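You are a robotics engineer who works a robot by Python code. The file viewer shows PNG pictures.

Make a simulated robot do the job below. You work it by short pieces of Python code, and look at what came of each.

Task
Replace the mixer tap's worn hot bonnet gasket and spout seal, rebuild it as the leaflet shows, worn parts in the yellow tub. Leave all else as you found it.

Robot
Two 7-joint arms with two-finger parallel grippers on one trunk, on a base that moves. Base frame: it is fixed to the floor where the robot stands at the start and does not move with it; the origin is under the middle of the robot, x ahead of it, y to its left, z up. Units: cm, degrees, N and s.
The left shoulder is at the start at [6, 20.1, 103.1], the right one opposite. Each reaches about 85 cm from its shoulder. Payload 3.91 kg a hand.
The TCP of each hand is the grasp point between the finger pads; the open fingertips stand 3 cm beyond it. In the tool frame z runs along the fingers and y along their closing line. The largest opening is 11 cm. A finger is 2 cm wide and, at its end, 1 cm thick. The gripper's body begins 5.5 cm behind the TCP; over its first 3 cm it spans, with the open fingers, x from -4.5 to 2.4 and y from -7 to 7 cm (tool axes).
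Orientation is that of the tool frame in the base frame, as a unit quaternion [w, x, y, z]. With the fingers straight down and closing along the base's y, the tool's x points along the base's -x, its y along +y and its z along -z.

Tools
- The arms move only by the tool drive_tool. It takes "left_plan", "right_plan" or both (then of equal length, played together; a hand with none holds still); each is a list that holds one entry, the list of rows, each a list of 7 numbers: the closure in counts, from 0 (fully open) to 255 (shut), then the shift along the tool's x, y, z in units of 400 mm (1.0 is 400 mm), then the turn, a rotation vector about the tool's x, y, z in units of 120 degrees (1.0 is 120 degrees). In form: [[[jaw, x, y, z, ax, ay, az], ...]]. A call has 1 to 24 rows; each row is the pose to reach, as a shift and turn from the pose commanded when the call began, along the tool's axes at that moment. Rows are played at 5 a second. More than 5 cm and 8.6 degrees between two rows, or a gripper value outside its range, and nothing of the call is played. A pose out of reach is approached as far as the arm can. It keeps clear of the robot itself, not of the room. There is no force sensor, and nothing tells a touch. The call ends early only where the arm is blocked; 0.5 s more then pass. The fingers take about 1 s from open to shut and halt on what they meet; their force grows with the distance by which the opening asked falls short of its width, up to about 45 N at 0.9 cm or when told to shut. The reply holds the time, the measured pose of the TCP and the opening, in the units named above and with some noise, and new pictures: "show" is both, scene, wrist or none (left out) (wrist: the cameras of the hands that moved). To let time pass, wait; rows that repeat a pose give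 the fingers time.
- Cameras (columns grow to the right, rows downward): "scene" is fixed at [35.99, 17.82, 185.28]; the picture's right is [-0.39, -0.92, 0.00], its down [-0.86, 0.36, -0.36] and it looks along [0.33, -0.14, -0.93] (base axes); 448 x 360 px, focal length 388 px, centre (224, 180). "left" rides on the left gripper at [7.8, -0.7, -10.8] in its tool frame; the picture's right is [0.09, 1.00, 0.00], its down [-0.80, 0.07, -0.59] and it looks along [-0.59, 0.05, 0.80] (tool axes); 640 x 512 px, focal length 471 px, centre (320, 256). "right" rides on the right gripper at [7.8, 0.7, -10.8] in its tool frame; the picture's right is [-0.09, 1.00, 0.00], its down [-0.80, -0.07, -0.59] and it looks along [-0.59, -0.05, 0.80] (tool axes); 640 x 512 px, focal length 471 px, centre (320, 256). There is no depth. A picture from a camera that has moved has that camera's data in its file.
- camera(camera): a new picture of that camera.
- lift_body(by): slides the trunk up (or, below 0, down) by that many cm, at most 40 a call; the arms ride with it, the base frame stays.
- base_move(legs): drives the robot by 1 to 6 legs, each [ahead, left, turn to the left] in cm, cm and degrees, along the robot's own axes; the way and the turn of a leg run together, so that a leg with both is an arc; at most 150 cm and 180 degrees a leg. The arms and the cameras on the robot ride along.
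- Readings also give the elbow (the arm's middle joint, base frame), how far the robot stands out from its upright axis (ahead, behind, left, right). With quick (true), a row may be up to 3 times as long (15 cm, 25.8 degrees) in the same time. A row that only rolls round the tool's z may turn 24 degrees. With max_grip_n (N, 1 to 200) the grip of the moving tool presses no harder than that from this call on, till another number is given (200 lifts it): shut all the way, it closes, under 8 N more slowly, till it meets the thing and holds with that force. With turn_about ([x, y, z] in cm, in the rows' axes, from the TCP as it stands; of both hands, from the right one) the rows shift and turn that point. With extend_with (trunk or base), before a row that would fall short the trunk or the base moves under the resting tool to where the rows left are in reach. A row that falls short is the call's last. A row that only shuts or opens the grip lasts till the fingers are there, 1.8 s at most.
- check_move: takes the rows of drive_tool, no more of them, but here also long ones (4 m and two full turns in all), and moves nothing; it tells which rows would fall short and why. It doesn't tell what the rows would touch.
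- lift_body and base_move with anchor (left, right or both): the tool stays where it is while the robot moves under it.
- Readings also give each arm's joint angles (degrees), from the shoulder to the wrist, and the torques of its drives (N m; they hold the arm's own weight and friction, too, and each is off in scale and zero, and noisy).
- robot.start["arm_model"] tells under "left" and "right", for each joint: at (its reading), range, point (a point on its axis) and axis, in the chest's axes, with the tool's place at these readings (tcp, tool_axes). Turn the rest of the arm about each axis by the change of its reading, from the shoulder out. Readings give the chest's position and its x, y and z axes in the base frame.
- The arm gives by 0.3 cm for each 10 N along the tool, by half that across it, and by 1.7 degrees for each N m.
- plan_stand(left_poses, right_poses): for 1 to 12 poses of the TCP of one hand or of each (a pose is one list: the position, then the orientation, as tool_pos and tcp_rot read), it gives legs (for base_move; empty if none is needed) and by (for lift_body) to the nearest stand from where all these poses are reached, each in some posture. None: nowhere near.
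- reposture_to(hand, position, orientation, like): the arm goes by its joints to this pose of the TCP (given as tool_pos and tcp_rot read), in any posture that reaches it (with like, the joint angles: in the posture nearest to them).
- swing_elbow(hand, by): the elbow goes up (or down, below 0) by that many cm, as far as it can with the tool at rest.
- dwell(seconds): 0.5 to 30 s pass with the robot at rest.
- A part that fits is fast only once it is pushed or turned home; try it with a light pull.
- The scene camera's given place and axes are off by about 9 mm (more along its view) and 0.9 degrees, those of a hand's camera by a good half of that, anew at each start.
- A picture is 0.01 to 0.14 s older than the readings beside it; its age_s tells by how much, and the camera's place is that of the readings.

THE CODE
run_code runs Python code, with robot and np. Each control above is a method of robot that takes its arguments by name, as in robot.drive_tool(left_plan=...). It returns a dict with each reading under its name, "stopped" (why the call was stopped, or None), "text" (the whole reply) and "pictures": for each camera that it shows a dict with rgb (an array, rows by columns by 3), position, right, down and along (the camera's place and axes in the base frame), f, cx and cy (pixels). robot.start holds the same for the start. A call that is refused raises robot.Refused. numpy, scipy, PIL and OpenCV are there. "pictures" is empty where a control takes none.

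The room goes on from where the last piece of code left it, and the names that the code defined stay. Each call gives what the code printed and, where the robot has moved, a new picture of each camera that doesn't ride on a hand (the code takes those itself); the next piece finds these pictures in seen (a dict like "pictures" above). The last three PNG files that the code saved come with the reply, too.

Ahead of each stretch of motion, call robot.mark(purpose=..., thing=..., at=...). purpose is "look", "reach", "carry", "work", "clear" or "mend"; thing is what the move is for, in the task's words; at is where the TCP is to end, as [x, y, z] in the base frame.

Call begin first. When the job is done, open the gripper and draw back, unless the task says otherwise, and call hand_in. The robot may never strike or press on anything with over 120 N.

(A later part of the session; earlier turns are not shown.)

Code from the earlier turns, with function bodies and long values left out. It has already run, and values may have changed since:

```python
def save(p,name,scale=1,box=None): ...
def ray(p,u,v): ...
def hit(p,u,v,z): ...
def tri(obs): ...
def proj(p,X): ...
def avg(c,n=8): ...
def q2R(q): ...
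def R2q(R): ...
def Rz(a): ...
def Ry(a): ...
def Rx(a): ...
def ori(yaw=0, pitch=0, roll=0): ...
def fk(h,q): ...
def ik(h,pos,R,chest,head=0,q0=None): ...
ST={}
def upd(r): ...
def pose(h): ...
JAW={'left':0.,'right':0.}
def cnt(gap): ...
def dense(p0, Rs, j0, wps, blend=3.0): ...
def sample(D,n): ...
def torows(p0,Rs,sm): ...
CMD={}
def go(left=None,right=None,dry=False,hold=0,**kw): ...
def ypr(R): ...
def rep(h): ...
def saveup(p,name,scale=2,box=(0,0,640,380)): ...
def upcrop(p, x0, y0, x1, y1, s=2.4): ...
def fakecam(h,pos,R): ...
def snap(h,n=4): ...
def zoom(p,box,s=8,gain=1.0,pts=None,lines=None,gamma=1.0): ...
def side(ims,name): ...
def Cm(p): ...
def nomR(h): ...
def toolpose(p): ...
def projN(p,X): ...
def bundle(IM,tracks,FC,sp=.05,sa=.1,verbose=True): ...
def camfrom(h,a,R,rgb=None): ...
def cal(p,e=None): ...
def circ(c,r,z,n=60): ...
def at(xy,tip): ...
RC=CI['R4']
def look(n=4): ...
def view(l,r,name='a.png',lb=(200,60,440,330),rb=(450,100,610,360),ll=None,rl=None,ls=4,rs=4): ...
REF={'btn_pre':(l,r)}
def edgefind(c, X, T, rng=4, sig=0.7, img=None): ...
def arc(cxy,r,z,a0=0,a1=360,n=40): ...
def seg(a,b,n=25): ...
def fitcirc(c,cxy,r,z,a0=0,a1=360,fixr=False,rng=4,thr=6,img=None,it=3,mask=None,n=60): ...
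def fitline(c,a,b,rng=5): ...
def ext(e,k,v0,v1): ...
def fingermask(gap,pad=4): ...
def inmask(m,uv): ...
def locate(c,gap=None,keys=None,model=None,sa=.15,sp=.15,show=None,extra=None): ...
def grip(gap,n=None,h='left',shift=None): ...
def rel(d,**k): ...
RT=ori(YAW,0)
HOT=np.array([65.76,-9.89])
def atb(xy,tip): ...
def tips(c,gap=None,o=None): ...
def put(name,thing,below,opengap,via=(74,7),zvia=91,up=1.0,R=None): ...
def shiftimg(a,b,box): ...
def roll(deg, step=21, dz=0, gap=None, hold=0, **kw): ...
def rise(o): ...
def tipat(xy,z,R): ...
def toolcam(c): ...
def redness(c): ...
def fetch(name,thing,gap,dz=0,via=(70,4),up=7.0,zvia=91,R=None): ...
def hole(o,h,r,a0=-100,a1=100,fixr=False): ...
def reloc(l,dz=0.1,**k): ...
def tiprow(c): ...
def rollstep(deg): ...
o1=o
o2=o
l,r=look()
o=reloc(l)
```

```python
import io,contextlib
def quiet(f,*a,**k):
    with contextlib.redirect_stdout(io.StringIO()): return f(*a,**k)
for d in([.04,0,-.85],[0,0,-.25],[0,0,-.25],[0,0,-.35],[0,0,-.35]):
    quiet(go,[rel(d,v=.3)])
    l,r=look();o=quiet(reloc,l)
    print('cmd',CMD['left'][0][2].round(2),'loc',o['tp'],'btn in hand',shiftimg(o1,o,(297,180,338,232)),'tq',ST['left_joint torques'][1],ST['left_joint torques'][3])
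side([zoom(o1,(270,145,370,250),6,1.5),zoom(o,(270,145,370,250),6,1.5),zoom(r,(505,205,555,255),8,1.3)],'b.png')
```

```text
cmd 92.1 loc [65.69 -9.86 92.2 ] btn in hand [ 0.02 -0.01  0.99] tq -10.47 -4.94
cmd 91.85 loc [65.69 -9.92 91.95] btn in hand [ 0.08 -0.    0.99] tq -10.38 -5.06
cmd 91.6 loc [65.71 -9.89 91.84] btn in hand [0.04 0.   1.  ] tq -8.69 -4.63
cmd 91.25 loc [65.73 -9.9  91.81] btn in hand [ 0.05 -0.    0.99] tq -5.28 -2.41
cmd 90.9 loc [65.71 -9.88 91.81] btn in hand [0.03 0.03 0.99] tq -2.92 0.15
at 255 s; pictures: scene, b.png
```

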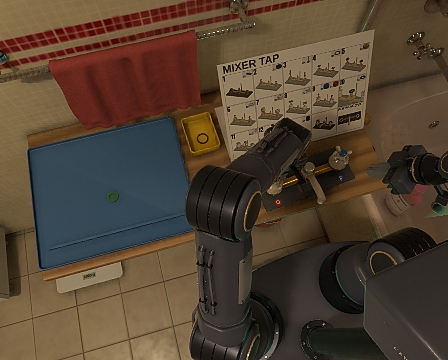

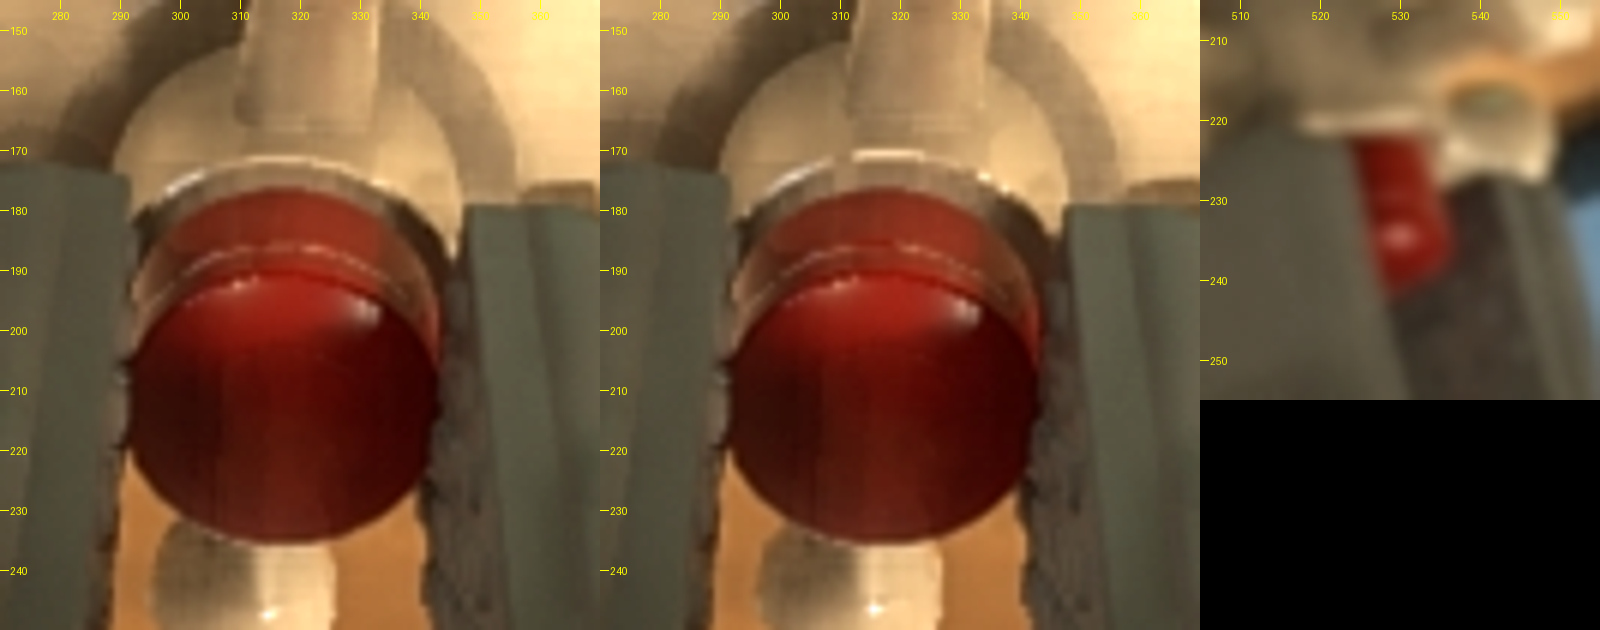

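```python
go([rel([0,0,.8],v=.4)])
r_=upd(robot.drive_tool(left_plan=[[[255,0,0,0,0,0,0]]],max_grip_n=3));rep('left')
l,r=look();o3=reloc(l)
go([rel([0,0,.45],v=.2)])
l,r=look();o=reloc(l);print('btn in hand',shiftimg(o3,o,(297,180,338,232)))
side([zoom(o3,(270,145,370,250),6,1.5),zoom(o,(270,145,370,250),6,1.5),zoom(r,(505,205,555,255),8,1.3)],'b.png')
```

```text
left t 255.3 pos [65.74 -9.84 91.73] ypr [-0.34 -0.11 -0.34] gap 1.72 err [ 0.03 -0.14  0.03] q [-43.  45.   1.  99. -19.  52.  57.] tq [-3.61, -9.28, 2.39, -5.04, -0.12, 0.19, -0.01]
left t 256.0 pos [65.75 -9.8  91.73] ypr [-0.34 -0.11 -0.34] gap 1.74 err [ 0.04 -0.1   0.03] q [-43.  45.   1.  99. -19.  52.  57.] tq [-3.32, -10.4, 2.87, -4.94, -0.04, 0.29, -0.06]
loc [65.78 -9.83 91.84] d [ 0.05 -0.09  0.04  0.1  -0.19 -0.09] inl 83 of 90 sd [0.02 0.02 0.01]
left t 257.0 pos [65.86 -9.79 91.81] ypr [-0.23 -0.23 -0.23] gap 1.74 err [ 0.15 -0.09 -0.34] q [-43.  44.   1.  99. -19.  52.  57.] tq [-5.27, -10.97, 2.84, -6.7, -0.1, 0.15, 0.04]
loc [65.77 -9.82 92.05] d [ 0.   -0.01  0.08  0.11 -0.19 -0.05] inl 77 of 88 sd [0.02 0.02 0.01]
btn in hand [-0.03 -0.07  0.98]
at 257 s; pictures: scene, b.png
```

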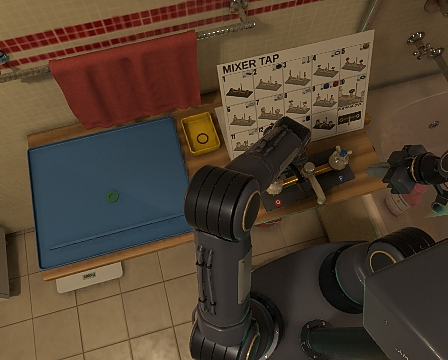

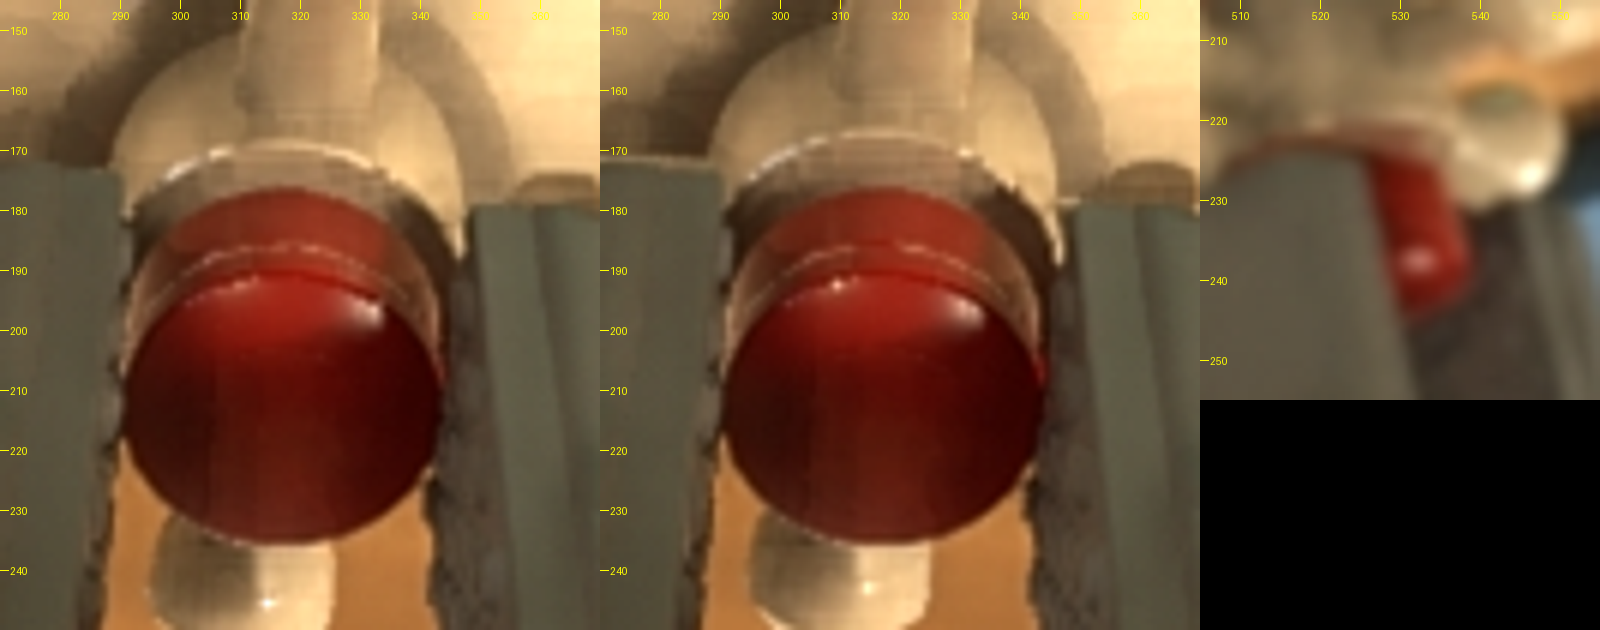

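```python
o4=o
go([rel([0,0,.35],v=.2)],max_grip_n=1)
l,r=look();o=reloc(l);print('btn in hand',shiftimg(o4,o,(297,180,338,232)),CMD['left'][0])
side([zoom(o4,(270,145,370,250),6,1.5),zoom(o,(270,145,370,250),6,1.5),zoom(r,(505,205,555,255),8,1.3)],'b.png')
```

```text
left t 257.9 pos [65.72 -9.89 92.28] ypr [-0.23 -0.11 -0.  ] gap 1.77 err [ 0.01 -0.19 -0.22] q [-43.  44.   1.  98. -19.  53.  57.] tq [-5.04, -11.37, 3.71, -6.35, 0.1, 0.05, -0.02]
loc [65.73 -9.9  92.45] d [-0.08 -0.06  0.02  0.11 -0.08 -0.09] inl 88 of 95 sd [0.02 0.02 0.01]
btn in hand [ 0.14 -5.8   0.94] [65.71 -9.7  92.5 ]
at 258 s; pictures: scene, b.png
```

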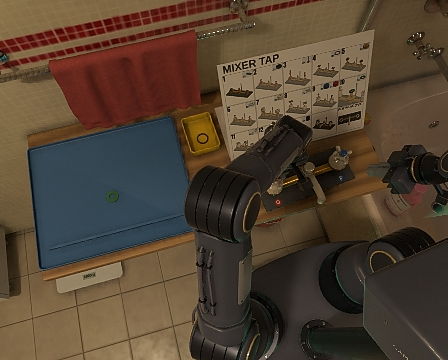

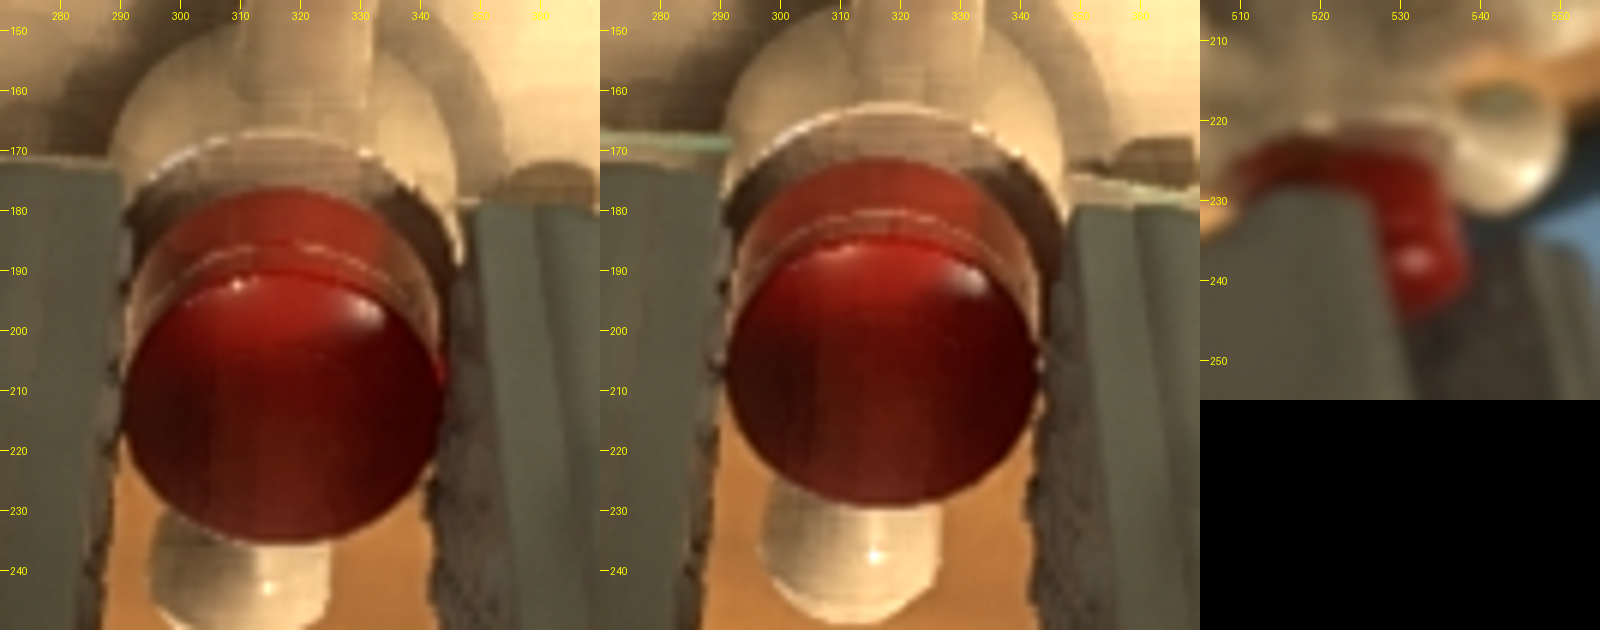

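```python
robot.mark(purpose='clear',thing='red hot button',at=list(CMD['left'][0]+[0,0,3]))
grip(3.2,40)
SP=np.array([65.5,-19.88])
robot.mark(purpose='reach',thing='spout cap',at=at(SP,87.2))
go([rel([0,0,2.6],v=2,b=1.5),dict(p=atb(SP,92.3),R=RT,gap=4.0,v=3)])
l,r=look();o=locate(l);REF['cap_hov']=(o,r)
side([zoom(RC,(480,185,570,255),7,1.3),zoom(r,(480,185,570,255),7,1.3)],'a.png')
side([zoom(o,(200,0,560,290),3,1.4),zoom(r,(350,20,550,220),4,1.2)],'b.png')
```

```text
left t 258.9 pos [65.71 -9.83 92.35] ypr [-0.34  0.23 -0.11] gap 3.17 err [-0.   -0.13 -0.15] q [-43.  44.   1.  99. -19.  53.  57.] tq [-3.99, -10.55, 2.85, -5.39, -0.01, 0.18, -0.03]
left t 261.0 pos [ 65.41 -20.01  95.15] ypr [-1.6  -0.11 -0.  ] gap 3.96 err [-0.06 -0.28 -0.12] q [-51.  54.   3.  79. -16.  64.  61.] tq [-3.89, -12.39, 2.83, -6.36, 0.05, 0.17, -0.04]
loc [ 65.48 -20.03  95.26] d [ 0.01 -0.3  -0.01  0.25  0.34  0.  ] inl 72 of 111 sd [0.03 0.03 0.03]
at 261 s; pictures: scene, a.png, b.png
```

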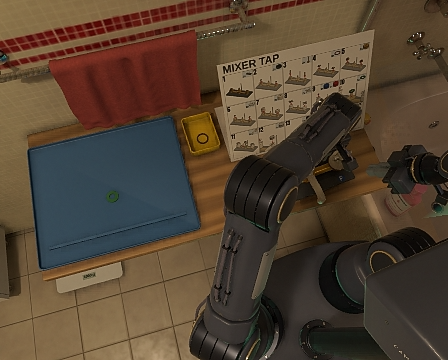

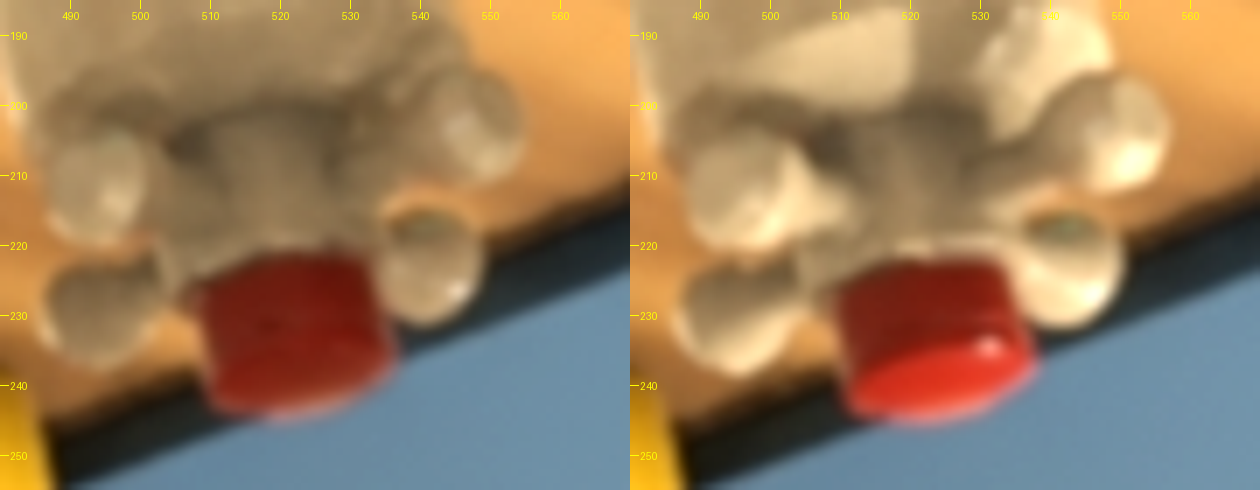

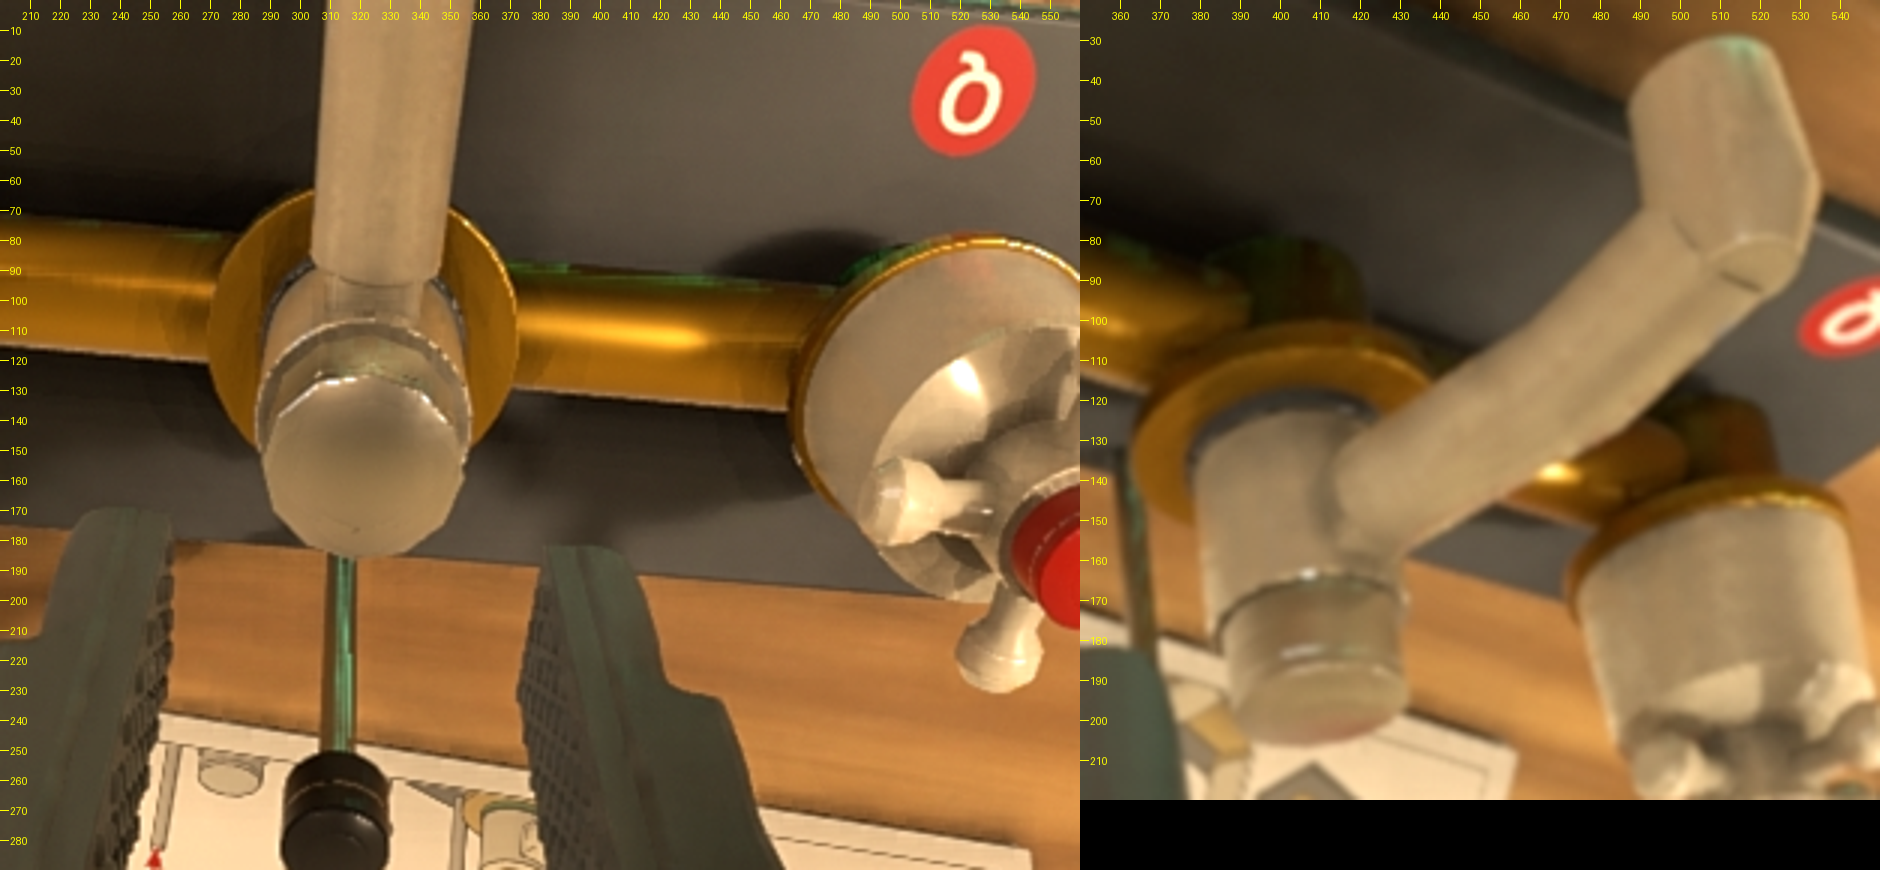

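```python
r['cx']=320.;sh=shiftimg(RC,r,(235,150,285,195));print(sh)
rr=dict(r);rr['cx']=320+sh[0];rr['cy']=256+sh[1]
print('cap',tri([(o,321.3,155.3),(rr,410.3,195.5)]))
print('cap fit',fitcirc(o,SP,1.4,88.25,0,360,rng=5),'hub top',fitcirc(o,SP,1.55,86.7,100,260,rng=4),'flange',fitcirc(o,SP,2.58,83.4,40,140,rng=4),fitcirc(o,SP,2.58,83.4,220,320,rng=4))
print('knob',fitcirc(o,(70.05,-19.97),.8,91.0,-80,80,rng=6))
cs=[circ(SP,1.42,88.25),circ(SP,1.55,86.7),circ(SP,1.55,83.95),circ(SP,1.65,83.5),circ(SP,2.58,83.5)]
ax=np.array([[SP[0]-d,SP[1]+d*.026,z] for d in range(2,12) for z in(85,86,87,88)])
zoom(o,(0,0,640,330),2,1.4,lines=[o['uv']]).save('a.png')
zoom(rr,(350,20,550,220),6,1.2,lines=[projN(rr,c) for c in cs],pts=projN(rr,ax)).save('b.png')
```

```text
[1.18 0.76 0.81]
cap (array([ 65.49, -19.84,  88.29]), [0.029464935399466208, 0.029464935399485526])
cap fit (array([ 65.6 , -19.87,   1.37]), 0.31, 59) hub top (array([ 65.71, -19.84,   1.63]), 0.31, 58) flange (array([ 65.56, -19.9 ,   2.64]), 0.17, 56) (array([ 65.55, -19.78,   2.67]), 0.15, 58)
knob (array([ 70.13, -19.97,   0.77]), 0.02, 60)
at 261 s; pictures: a.png, b.png
```

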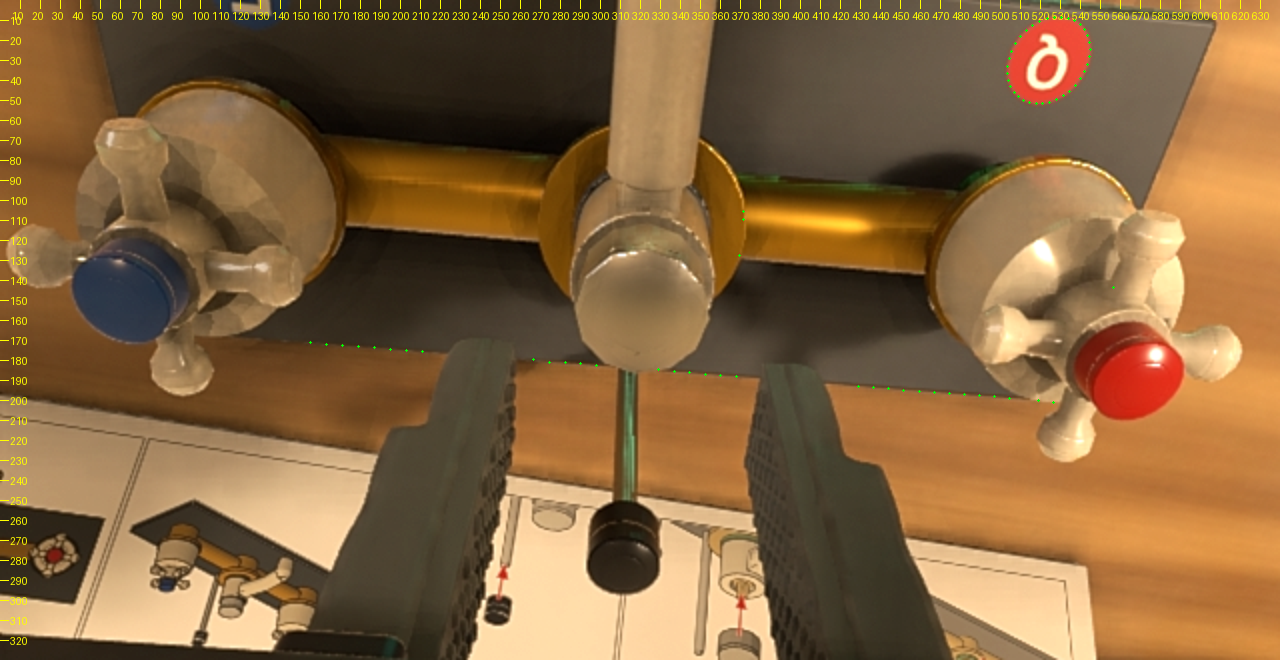

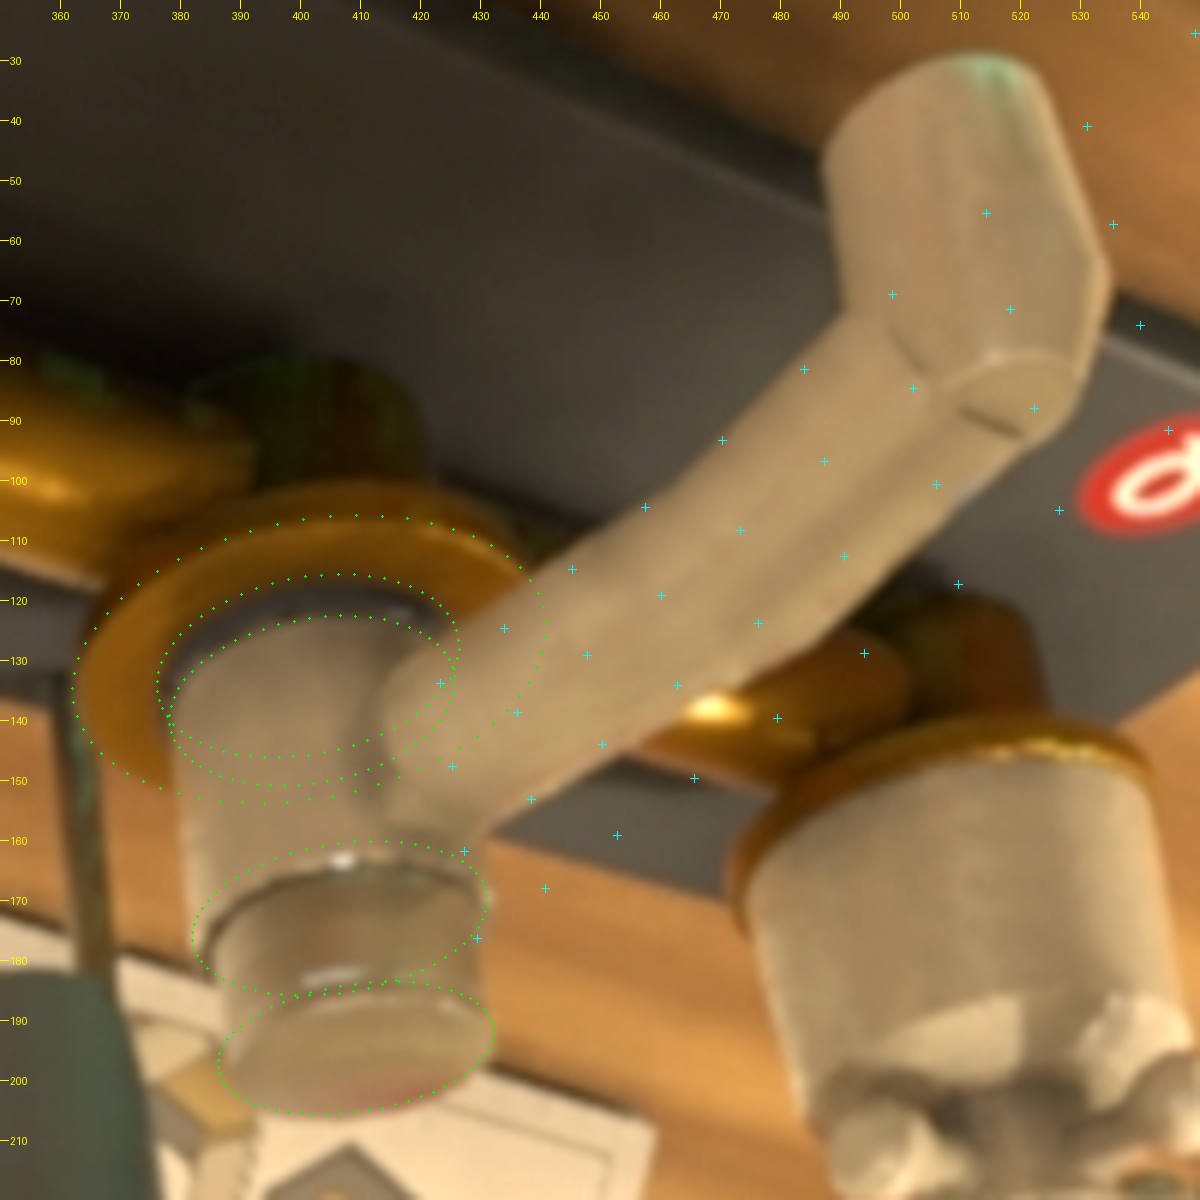

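```python
SP=np.array([65.54,-19.86]);SPC=np.array([65.54,-19.73])
print(robot.check_move(left_plan=[[[JAW['left'],0,0,0,0,0,x/120] for x in range(15,196,15)]])['text'][:200])
roll(-180)
go([dict(p=at(SPC,87.3),R=ori(-196.5),v=1.6)])
l,r=look();REF['cap_pre']=(l,r);t=toolcam(l);print(l['meas'][0],ST['left_elbow'])
print(fitcirc(t,(0,0),1.37,1.0,0,360,rng=6))
view(l,r,'b.png',lb=(230,110,410,300),rb=(340,100,480,280),ls=5,rs=5)
```

```text
every row is in reach
left t 263.5 pos [ 65.41 -19.74  95.17] ypr [178.05  -0.     0.11] gap 3.96 err [-0.06 -0.01 -0.1 ] q [ -28.   61.   42.   80.  -48.   76. -100.] tq [-5.25, -13.29, 7.06, -4.66, -0.15, 0.09, 0.03]
left t 264.7 pos [ 65.78 -19.89  90.08] ypr [163.45   0.19   0.26] gap 3.96 err [ 0.24 -0.16 -0.22] q [ -26.   66.   42.   82.  -53.   71. -112.] tq [-5.64, -13.81, 7.51, -4.08, -0.12, 0.17, -0.01]
[ 65.56 -19.83  90.18] [62.91, 9.79, 120.62]
(array([0.01, 0.01, 1.35]), 0.27, 48)
at 265 s; pictures: scene, b.png
```

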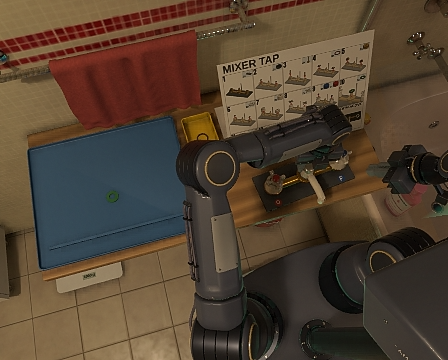

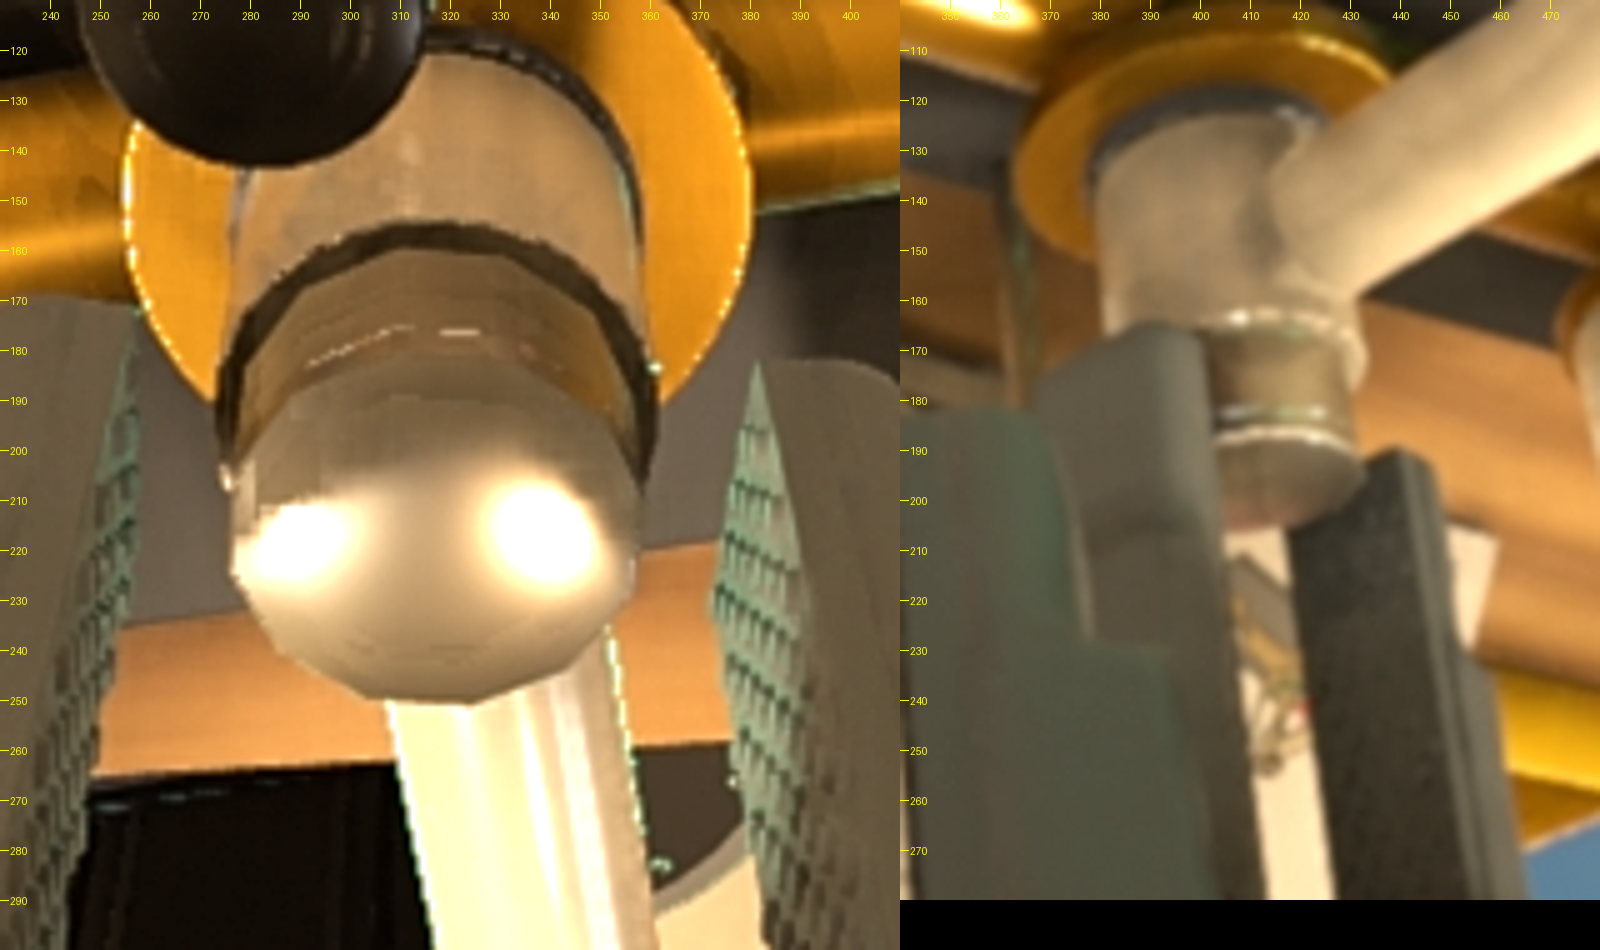

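```python
grip(0,40)
l0,r0=look()
robot.mark(purpose='work',thing='spout cap',at=at(SP,87.8))
go([rel([0,0,.2],R=Rz(7)@CMD['left'][1])])
print(ST['left_joint torques'][6])
roll(188,step=18)
l,r=look();o=reloc(l,keys=['pB','Q','spf']);REF['cap_t1']=(o,r)
side([zoom(l0,(250,110,390,270),4,1.3),zoom(o,(250,110,390,270),4,1.3),zoom(r0,(390,140,450,215),6,1.3),zoom(r,(390,140,450,215),6,1.3)],'b.png')
```

```text
left t 265.7 pos [ 65.53 -19.96  90.17] ypr [163.56  -0.15   0.21] gap 2.7 err [-0.01 -0.23 -0.13] q [ -26.   66.   42.   82.  -53.   71. -112.] tq [-4.67, -13.68, 6.82, -4.06, -0.31, 0.32, -0.03]
left t 266.3 pos [ 65.53 -19.96  90.17] ypr [170.36  -0.02   0.23] gap 2.69 err [-0.01 -0.23 -0.33] q [ -27.   66.   40.   82.  -52.   70. -105.] tq [-5.25, -16.38, 7.42, -5.39, -0.32, 0.36, 0.06]
0.06
left t 269.0 pos [ 65.55 -19.87  90.19] ypr [-1.49  0.11  0.  ] gap 2.69 err [ 0.01 -0.14 -0.31] q [-50.  58.   3.  82. -18.  57.  62.] tq [-4.17, -14.85, 1.72, -7.01, -0.38, 0.38, 0.01]
loc [ 65.59 -19.84  90.45] d [ 0.04 -0.03  0.1   0.08  0.21  0.01] inl 59 of 70 sd [0.02 0.02 0.03]
at 269 s; pictures: scene, b.png
```

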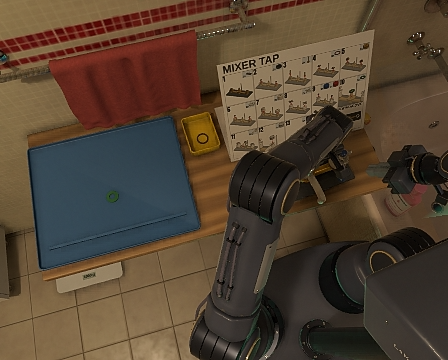

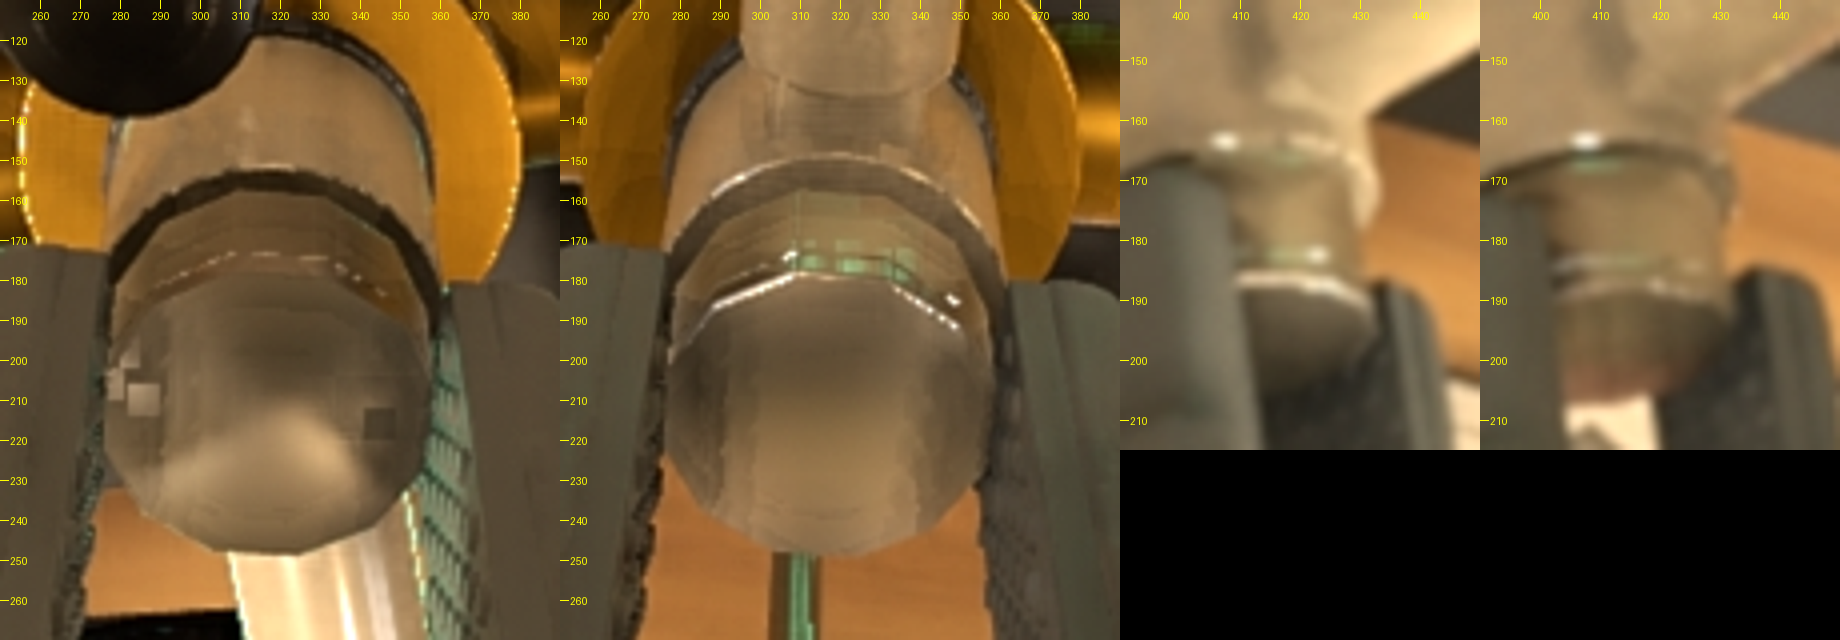

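```python
go([rel([0,0,.12],R=Rz(7)@CMD['left'][1])])
roll(113,step=18)
l,r=look();print(ST['left_elbow'],ST['left joints allow a turn about the tool\'s z of'])
side([zoom(l,(250,110,390,270),4,1.3),zoom(r,(370,140,460,225),6,1.3)],'b.png')
```

```text
left t 269.5 pos [ 65.55 -19.87  90.19] ypr [ 5.39 -0.    0.  ] gap 2.69 err [ 0.01 -0.14 -0.43] q [-51.  58.   1.  82. -16.  57.  68.] tq [-4.84, -16.55, 1.9, -8.11, -0.36, 0.4, 0.08]
left t 271.4 pos [ 65.58 -19.88  90.24] ypr [118.66   0.24   0.27] gap 2.7 err [ 0.04 -0.15 -0.38] q [-68.  61. -26.  82.  13.  57. 161.] tq [-5.1, -15.62, -1.72, -8.76, 0.07, 0.09, 0.06]
[46.29, -1.98, 127.84] [360.0, -40.0]
at 271 s; pictures: scene, b.png
```

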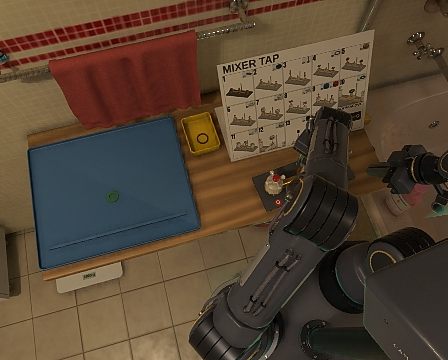

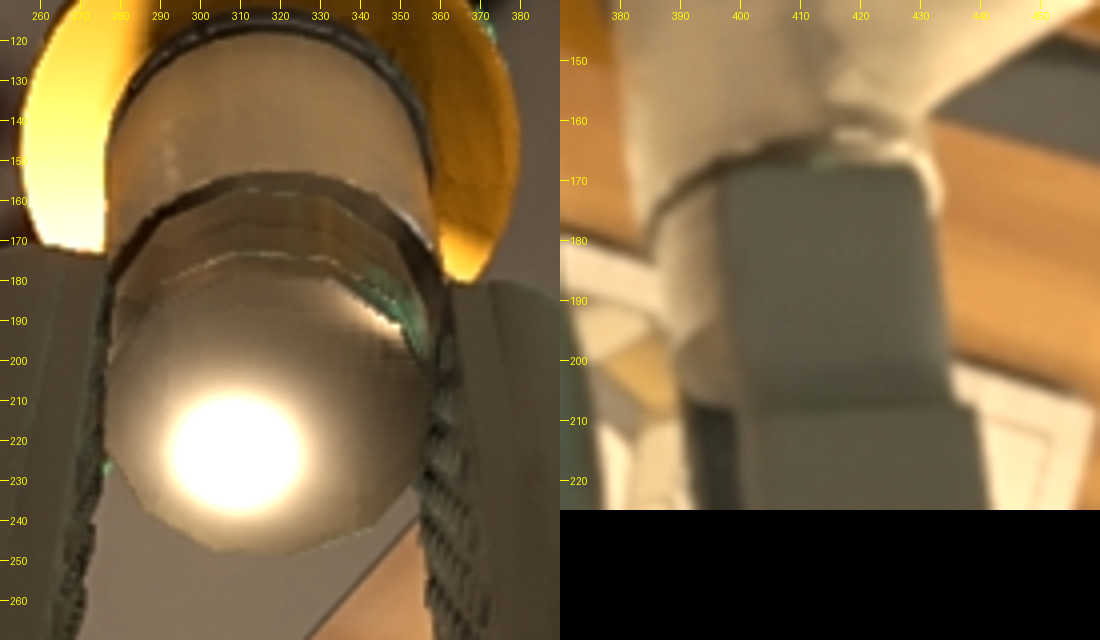

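```python
def rewind(deg,zt,gapo=3.7):
    s=np.sign(deg)
    grip(gapo)
    go([dict(p=at(SPC,89.0),R=Rz(s*6)@CMD['left'][1],v=1.5)])
    roll(deg-s*20)
    go([dict(p=at(SPC,zt),R=Rz(s*14)@CMD['left'][1],v=.9)])
    grip(0,40)
rewind(-330,87.45)
l0,r0=look()
go([rel([0,0,.3],R=Rz(7)@CMD['left'][1])])
roll(203,step=18)
l,r=look();o=reloc(l,keys=['pB','Q','spf']);REF['cap_t2']=(o,r)
side([zoom(l0,(250,110,390,270),4,1.3),zoom(o,(250,110,390,270),4,1.3),zoom(r0,(390,140,450,225),6,1.3),zoom(r,(390,140,450,225),6,1.3)],'b.png')
```

```text
left t 272.2 pos [ 65.63 -19.99  90.53] ypr [118.41  -0.16   0.04] gap 3.66 err [ 0.09 -0.26 -0.09] q [-68.  61. -26.  82.  13.  57. 161.] tq [-4.04, -12.56, -1.19, -5.74, -0.06, 0.06, 0.01]
left t 272.9 pos [ 65.45 -19.89  91.89] ypr [112.27   0.03   0.16] gap 3.66 err [-0.09 -0.16 -0.11] q [-67.  59. -26.  81.  11.  59. 156.] tq [-4.23, -12.87, -1.26, -5.77, -0.05, 0.13, 0.04]
left t 276.5 pos [ 65.71 -19.88  91.89] ypr [161.94  -0.11  -0.02] gap 3.66 err [ 0.17 -0.15 -0.11] q [ -27.   65.   42.   81.  -52.   73. -114.] tq [-5.71, -13.02, 7.25, -4.13, -0.03, 0.04, 0.05]
left t 277.4 pos [ 65.71 -19.91  90.33] ypr [148.31  -0.14   0.08] gap 3.66 err [ 0.17 -0.18 -0.12] q [ -25.   67.   44.   82.  -55.   73. -126.] tq [-4.83, -12.9, 6.89, -3.7, -0.18, 0.05, 0.01]
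left t 278.4 pos [ 65.73 -19.91  90.32] ypr [148.31  -0.17   0.19] gap 2.65 err [ 0.19 -0.18 -0.13] q [ -25.   67.   44.   82.  -55.   73. -126.] tq [-4.46, -13.69, 7.25, -4.48, -0.27, 0.5, -0.01]
left t 279.0 pos [ 65.74 -19.91  90.32] ypr [155.18   0.06   0.25] gap 2.65 err [ 0.2  -0.18 -0.43] q [ -26.   66.   43.   82.  -54.   72. -120.] tq [-5.61, -16.74, 8.18, -5.25, -0.28, 0.31, 0.01]
left t 282.0 pos [ 65.51 -19.8   90.46] ypr [-1.26 -0.46  0.11] gap 2.65 err [-0.03 -0.07 -0.29] q [-50.  58.   2.  82. -17.  58.  61.] tq [-6.11, -16.09, 3.64, -10.14, -0.13, -0.65, 0.02]
loc [ 65.59 -19.85  90.63] d [ 0.08 -0.02  0.11  0.06  0.13  0.02] inl 59 of 70 sd [0.02 0.02 0.03]
at 282 s; pictures: scene, b.png
```

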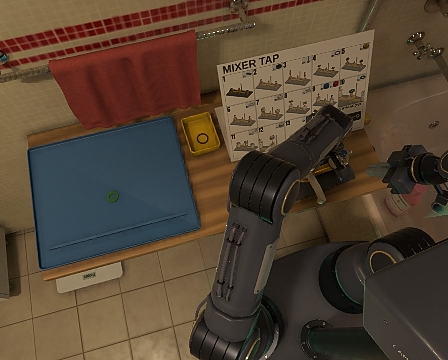

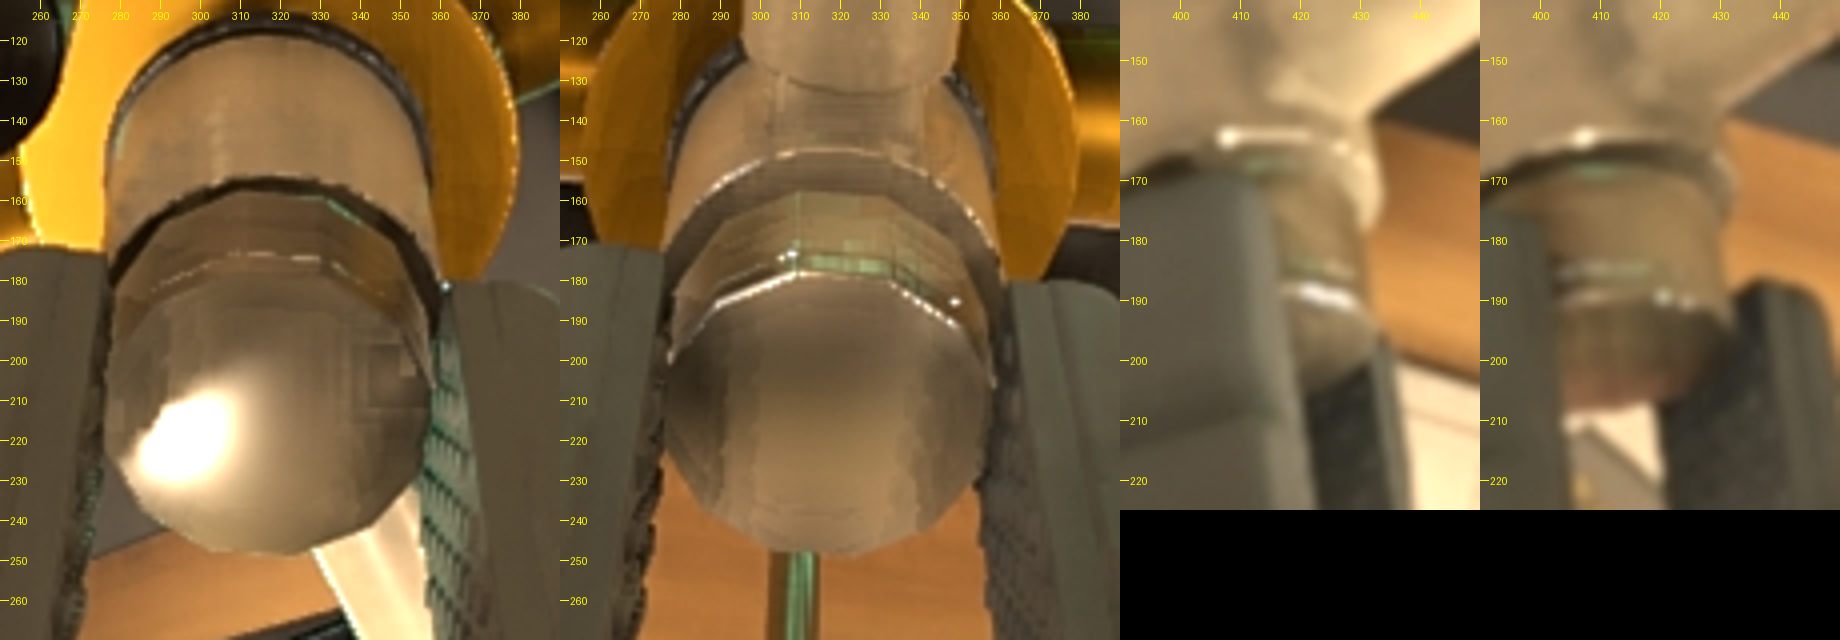

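```python
roll(120,step=18)
rewind(-330,87.55)
l0,r0=look()
go([rel([0,0,.3],R=Rz(7)@CMD['left'][1])])
roll(203,step=18)
l,r=look();o=reloc(l,keys=['pB','Q','spf']);REF['cap_t3']=(o,r)
side([zoom(l0,(250,110,390,270),4,1.3),zoom(o,(250,110,390,270),4,1.3),zoom(r0,(390,140,450,225),6,1.3),zoom(r,(390,140,450,225),6,1.3)],'b.png')
```

```text
left t 283.9 pos [ 65.56 -19.82  90.51] ypr [118.66  -0.22   0.14] gap 2.65 err [ 0.02 -0.09 -0.24] q [-68.  61. -27.  82.  13.  57. 161.] tq [-4.54, -14.92, -2.34, -6.86, -0.05, 0.71, 0.06]
left t 284.6 pos [ 65.53 -19.89  90.79] ypr [118.56  -0.22   0.14] gap 3.65 err [-0.01 -0.16  0.04] q [-68.  60. -27.  82.  13.  57. 161.] tq [-3.52, -12.55, -0.84, -6.26, -0.13, 0.16, -0.03]
left t 285.4 pos [ 65.64 -19.79  92.01] ypr [112.18  -0.06   0.1 ] gap 3.65 err [ 0.1  -0.06  0.01] q [-68.  59. -26.  81.  11.  59. 156.] tq [-3.04, -12.32, -1.04, -5.94, 0.05, 0.01, 0.0]
left t 289.1 pos [ 65.59 -19.8   92.01] ypr [162.17   0.02  -0.11] gap 3.65 err [ 0.05 -0.07  0.01] q [ -27.   65.   42.   81.  -52.   74. -114.] tq [-5.61, -13.03, 7.27, -4.39, -0.05, 0.16, 0.04]
left t 290.1 pos [ 65.56 -19.91  90.38] ypr [148.31  -0.03   0.11] gap 3.65 err [ 0.02 -0.18 -0.17] q [ -26.   67.   44.   82.  -55.   73. -126.] tq [-5.41, -13.89, 7.81, -3.96, 0.02, 0.15, 0.06]
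left t 291.1 pos [ 65.71 -19.74  90.57] ypr [148.31  -0.     0.  ] gap 2.71 err [ 0.17 -0.01  0.02] q [ -26.   67.   44.   82.  -55.   73. -126.] tq [-6.63, -12.27, 7.95, -2.83, 0.62, -0.05, 0.04]
left t 291.7 pos [ 65.7  -19.73  90.57] ypr [155.18  -0.14   0.09] gap 2.71 err [ 0.16  0.   -0.28] q [ -26.   66.   42.   82.  -54.   72. -120.] tq [-7.12, -15.53, 9.38, -5.52, -0.14, -0.22, 0.03]
left t 294.6 pos [ 65.52 -19.85  90.5 ] ypr [-1.72 -0.23 -0.  ] gap 2.71 err [-0.02 -0.12 -0.35] q [-50.  57.   2.  82. -17.  58.  61.] tq [-4.51, -16.53, 2.29, -7.67, -0.32, 0.09, 0.02]
loc [ 65.58 -19.84  90.73] d [ 0.12  0.    0.12  0.11  0.22 -0.01] inl 58 of 72 sd [0.02 0.02 0.03]
at 295 s; pictures: scene, b.png
```

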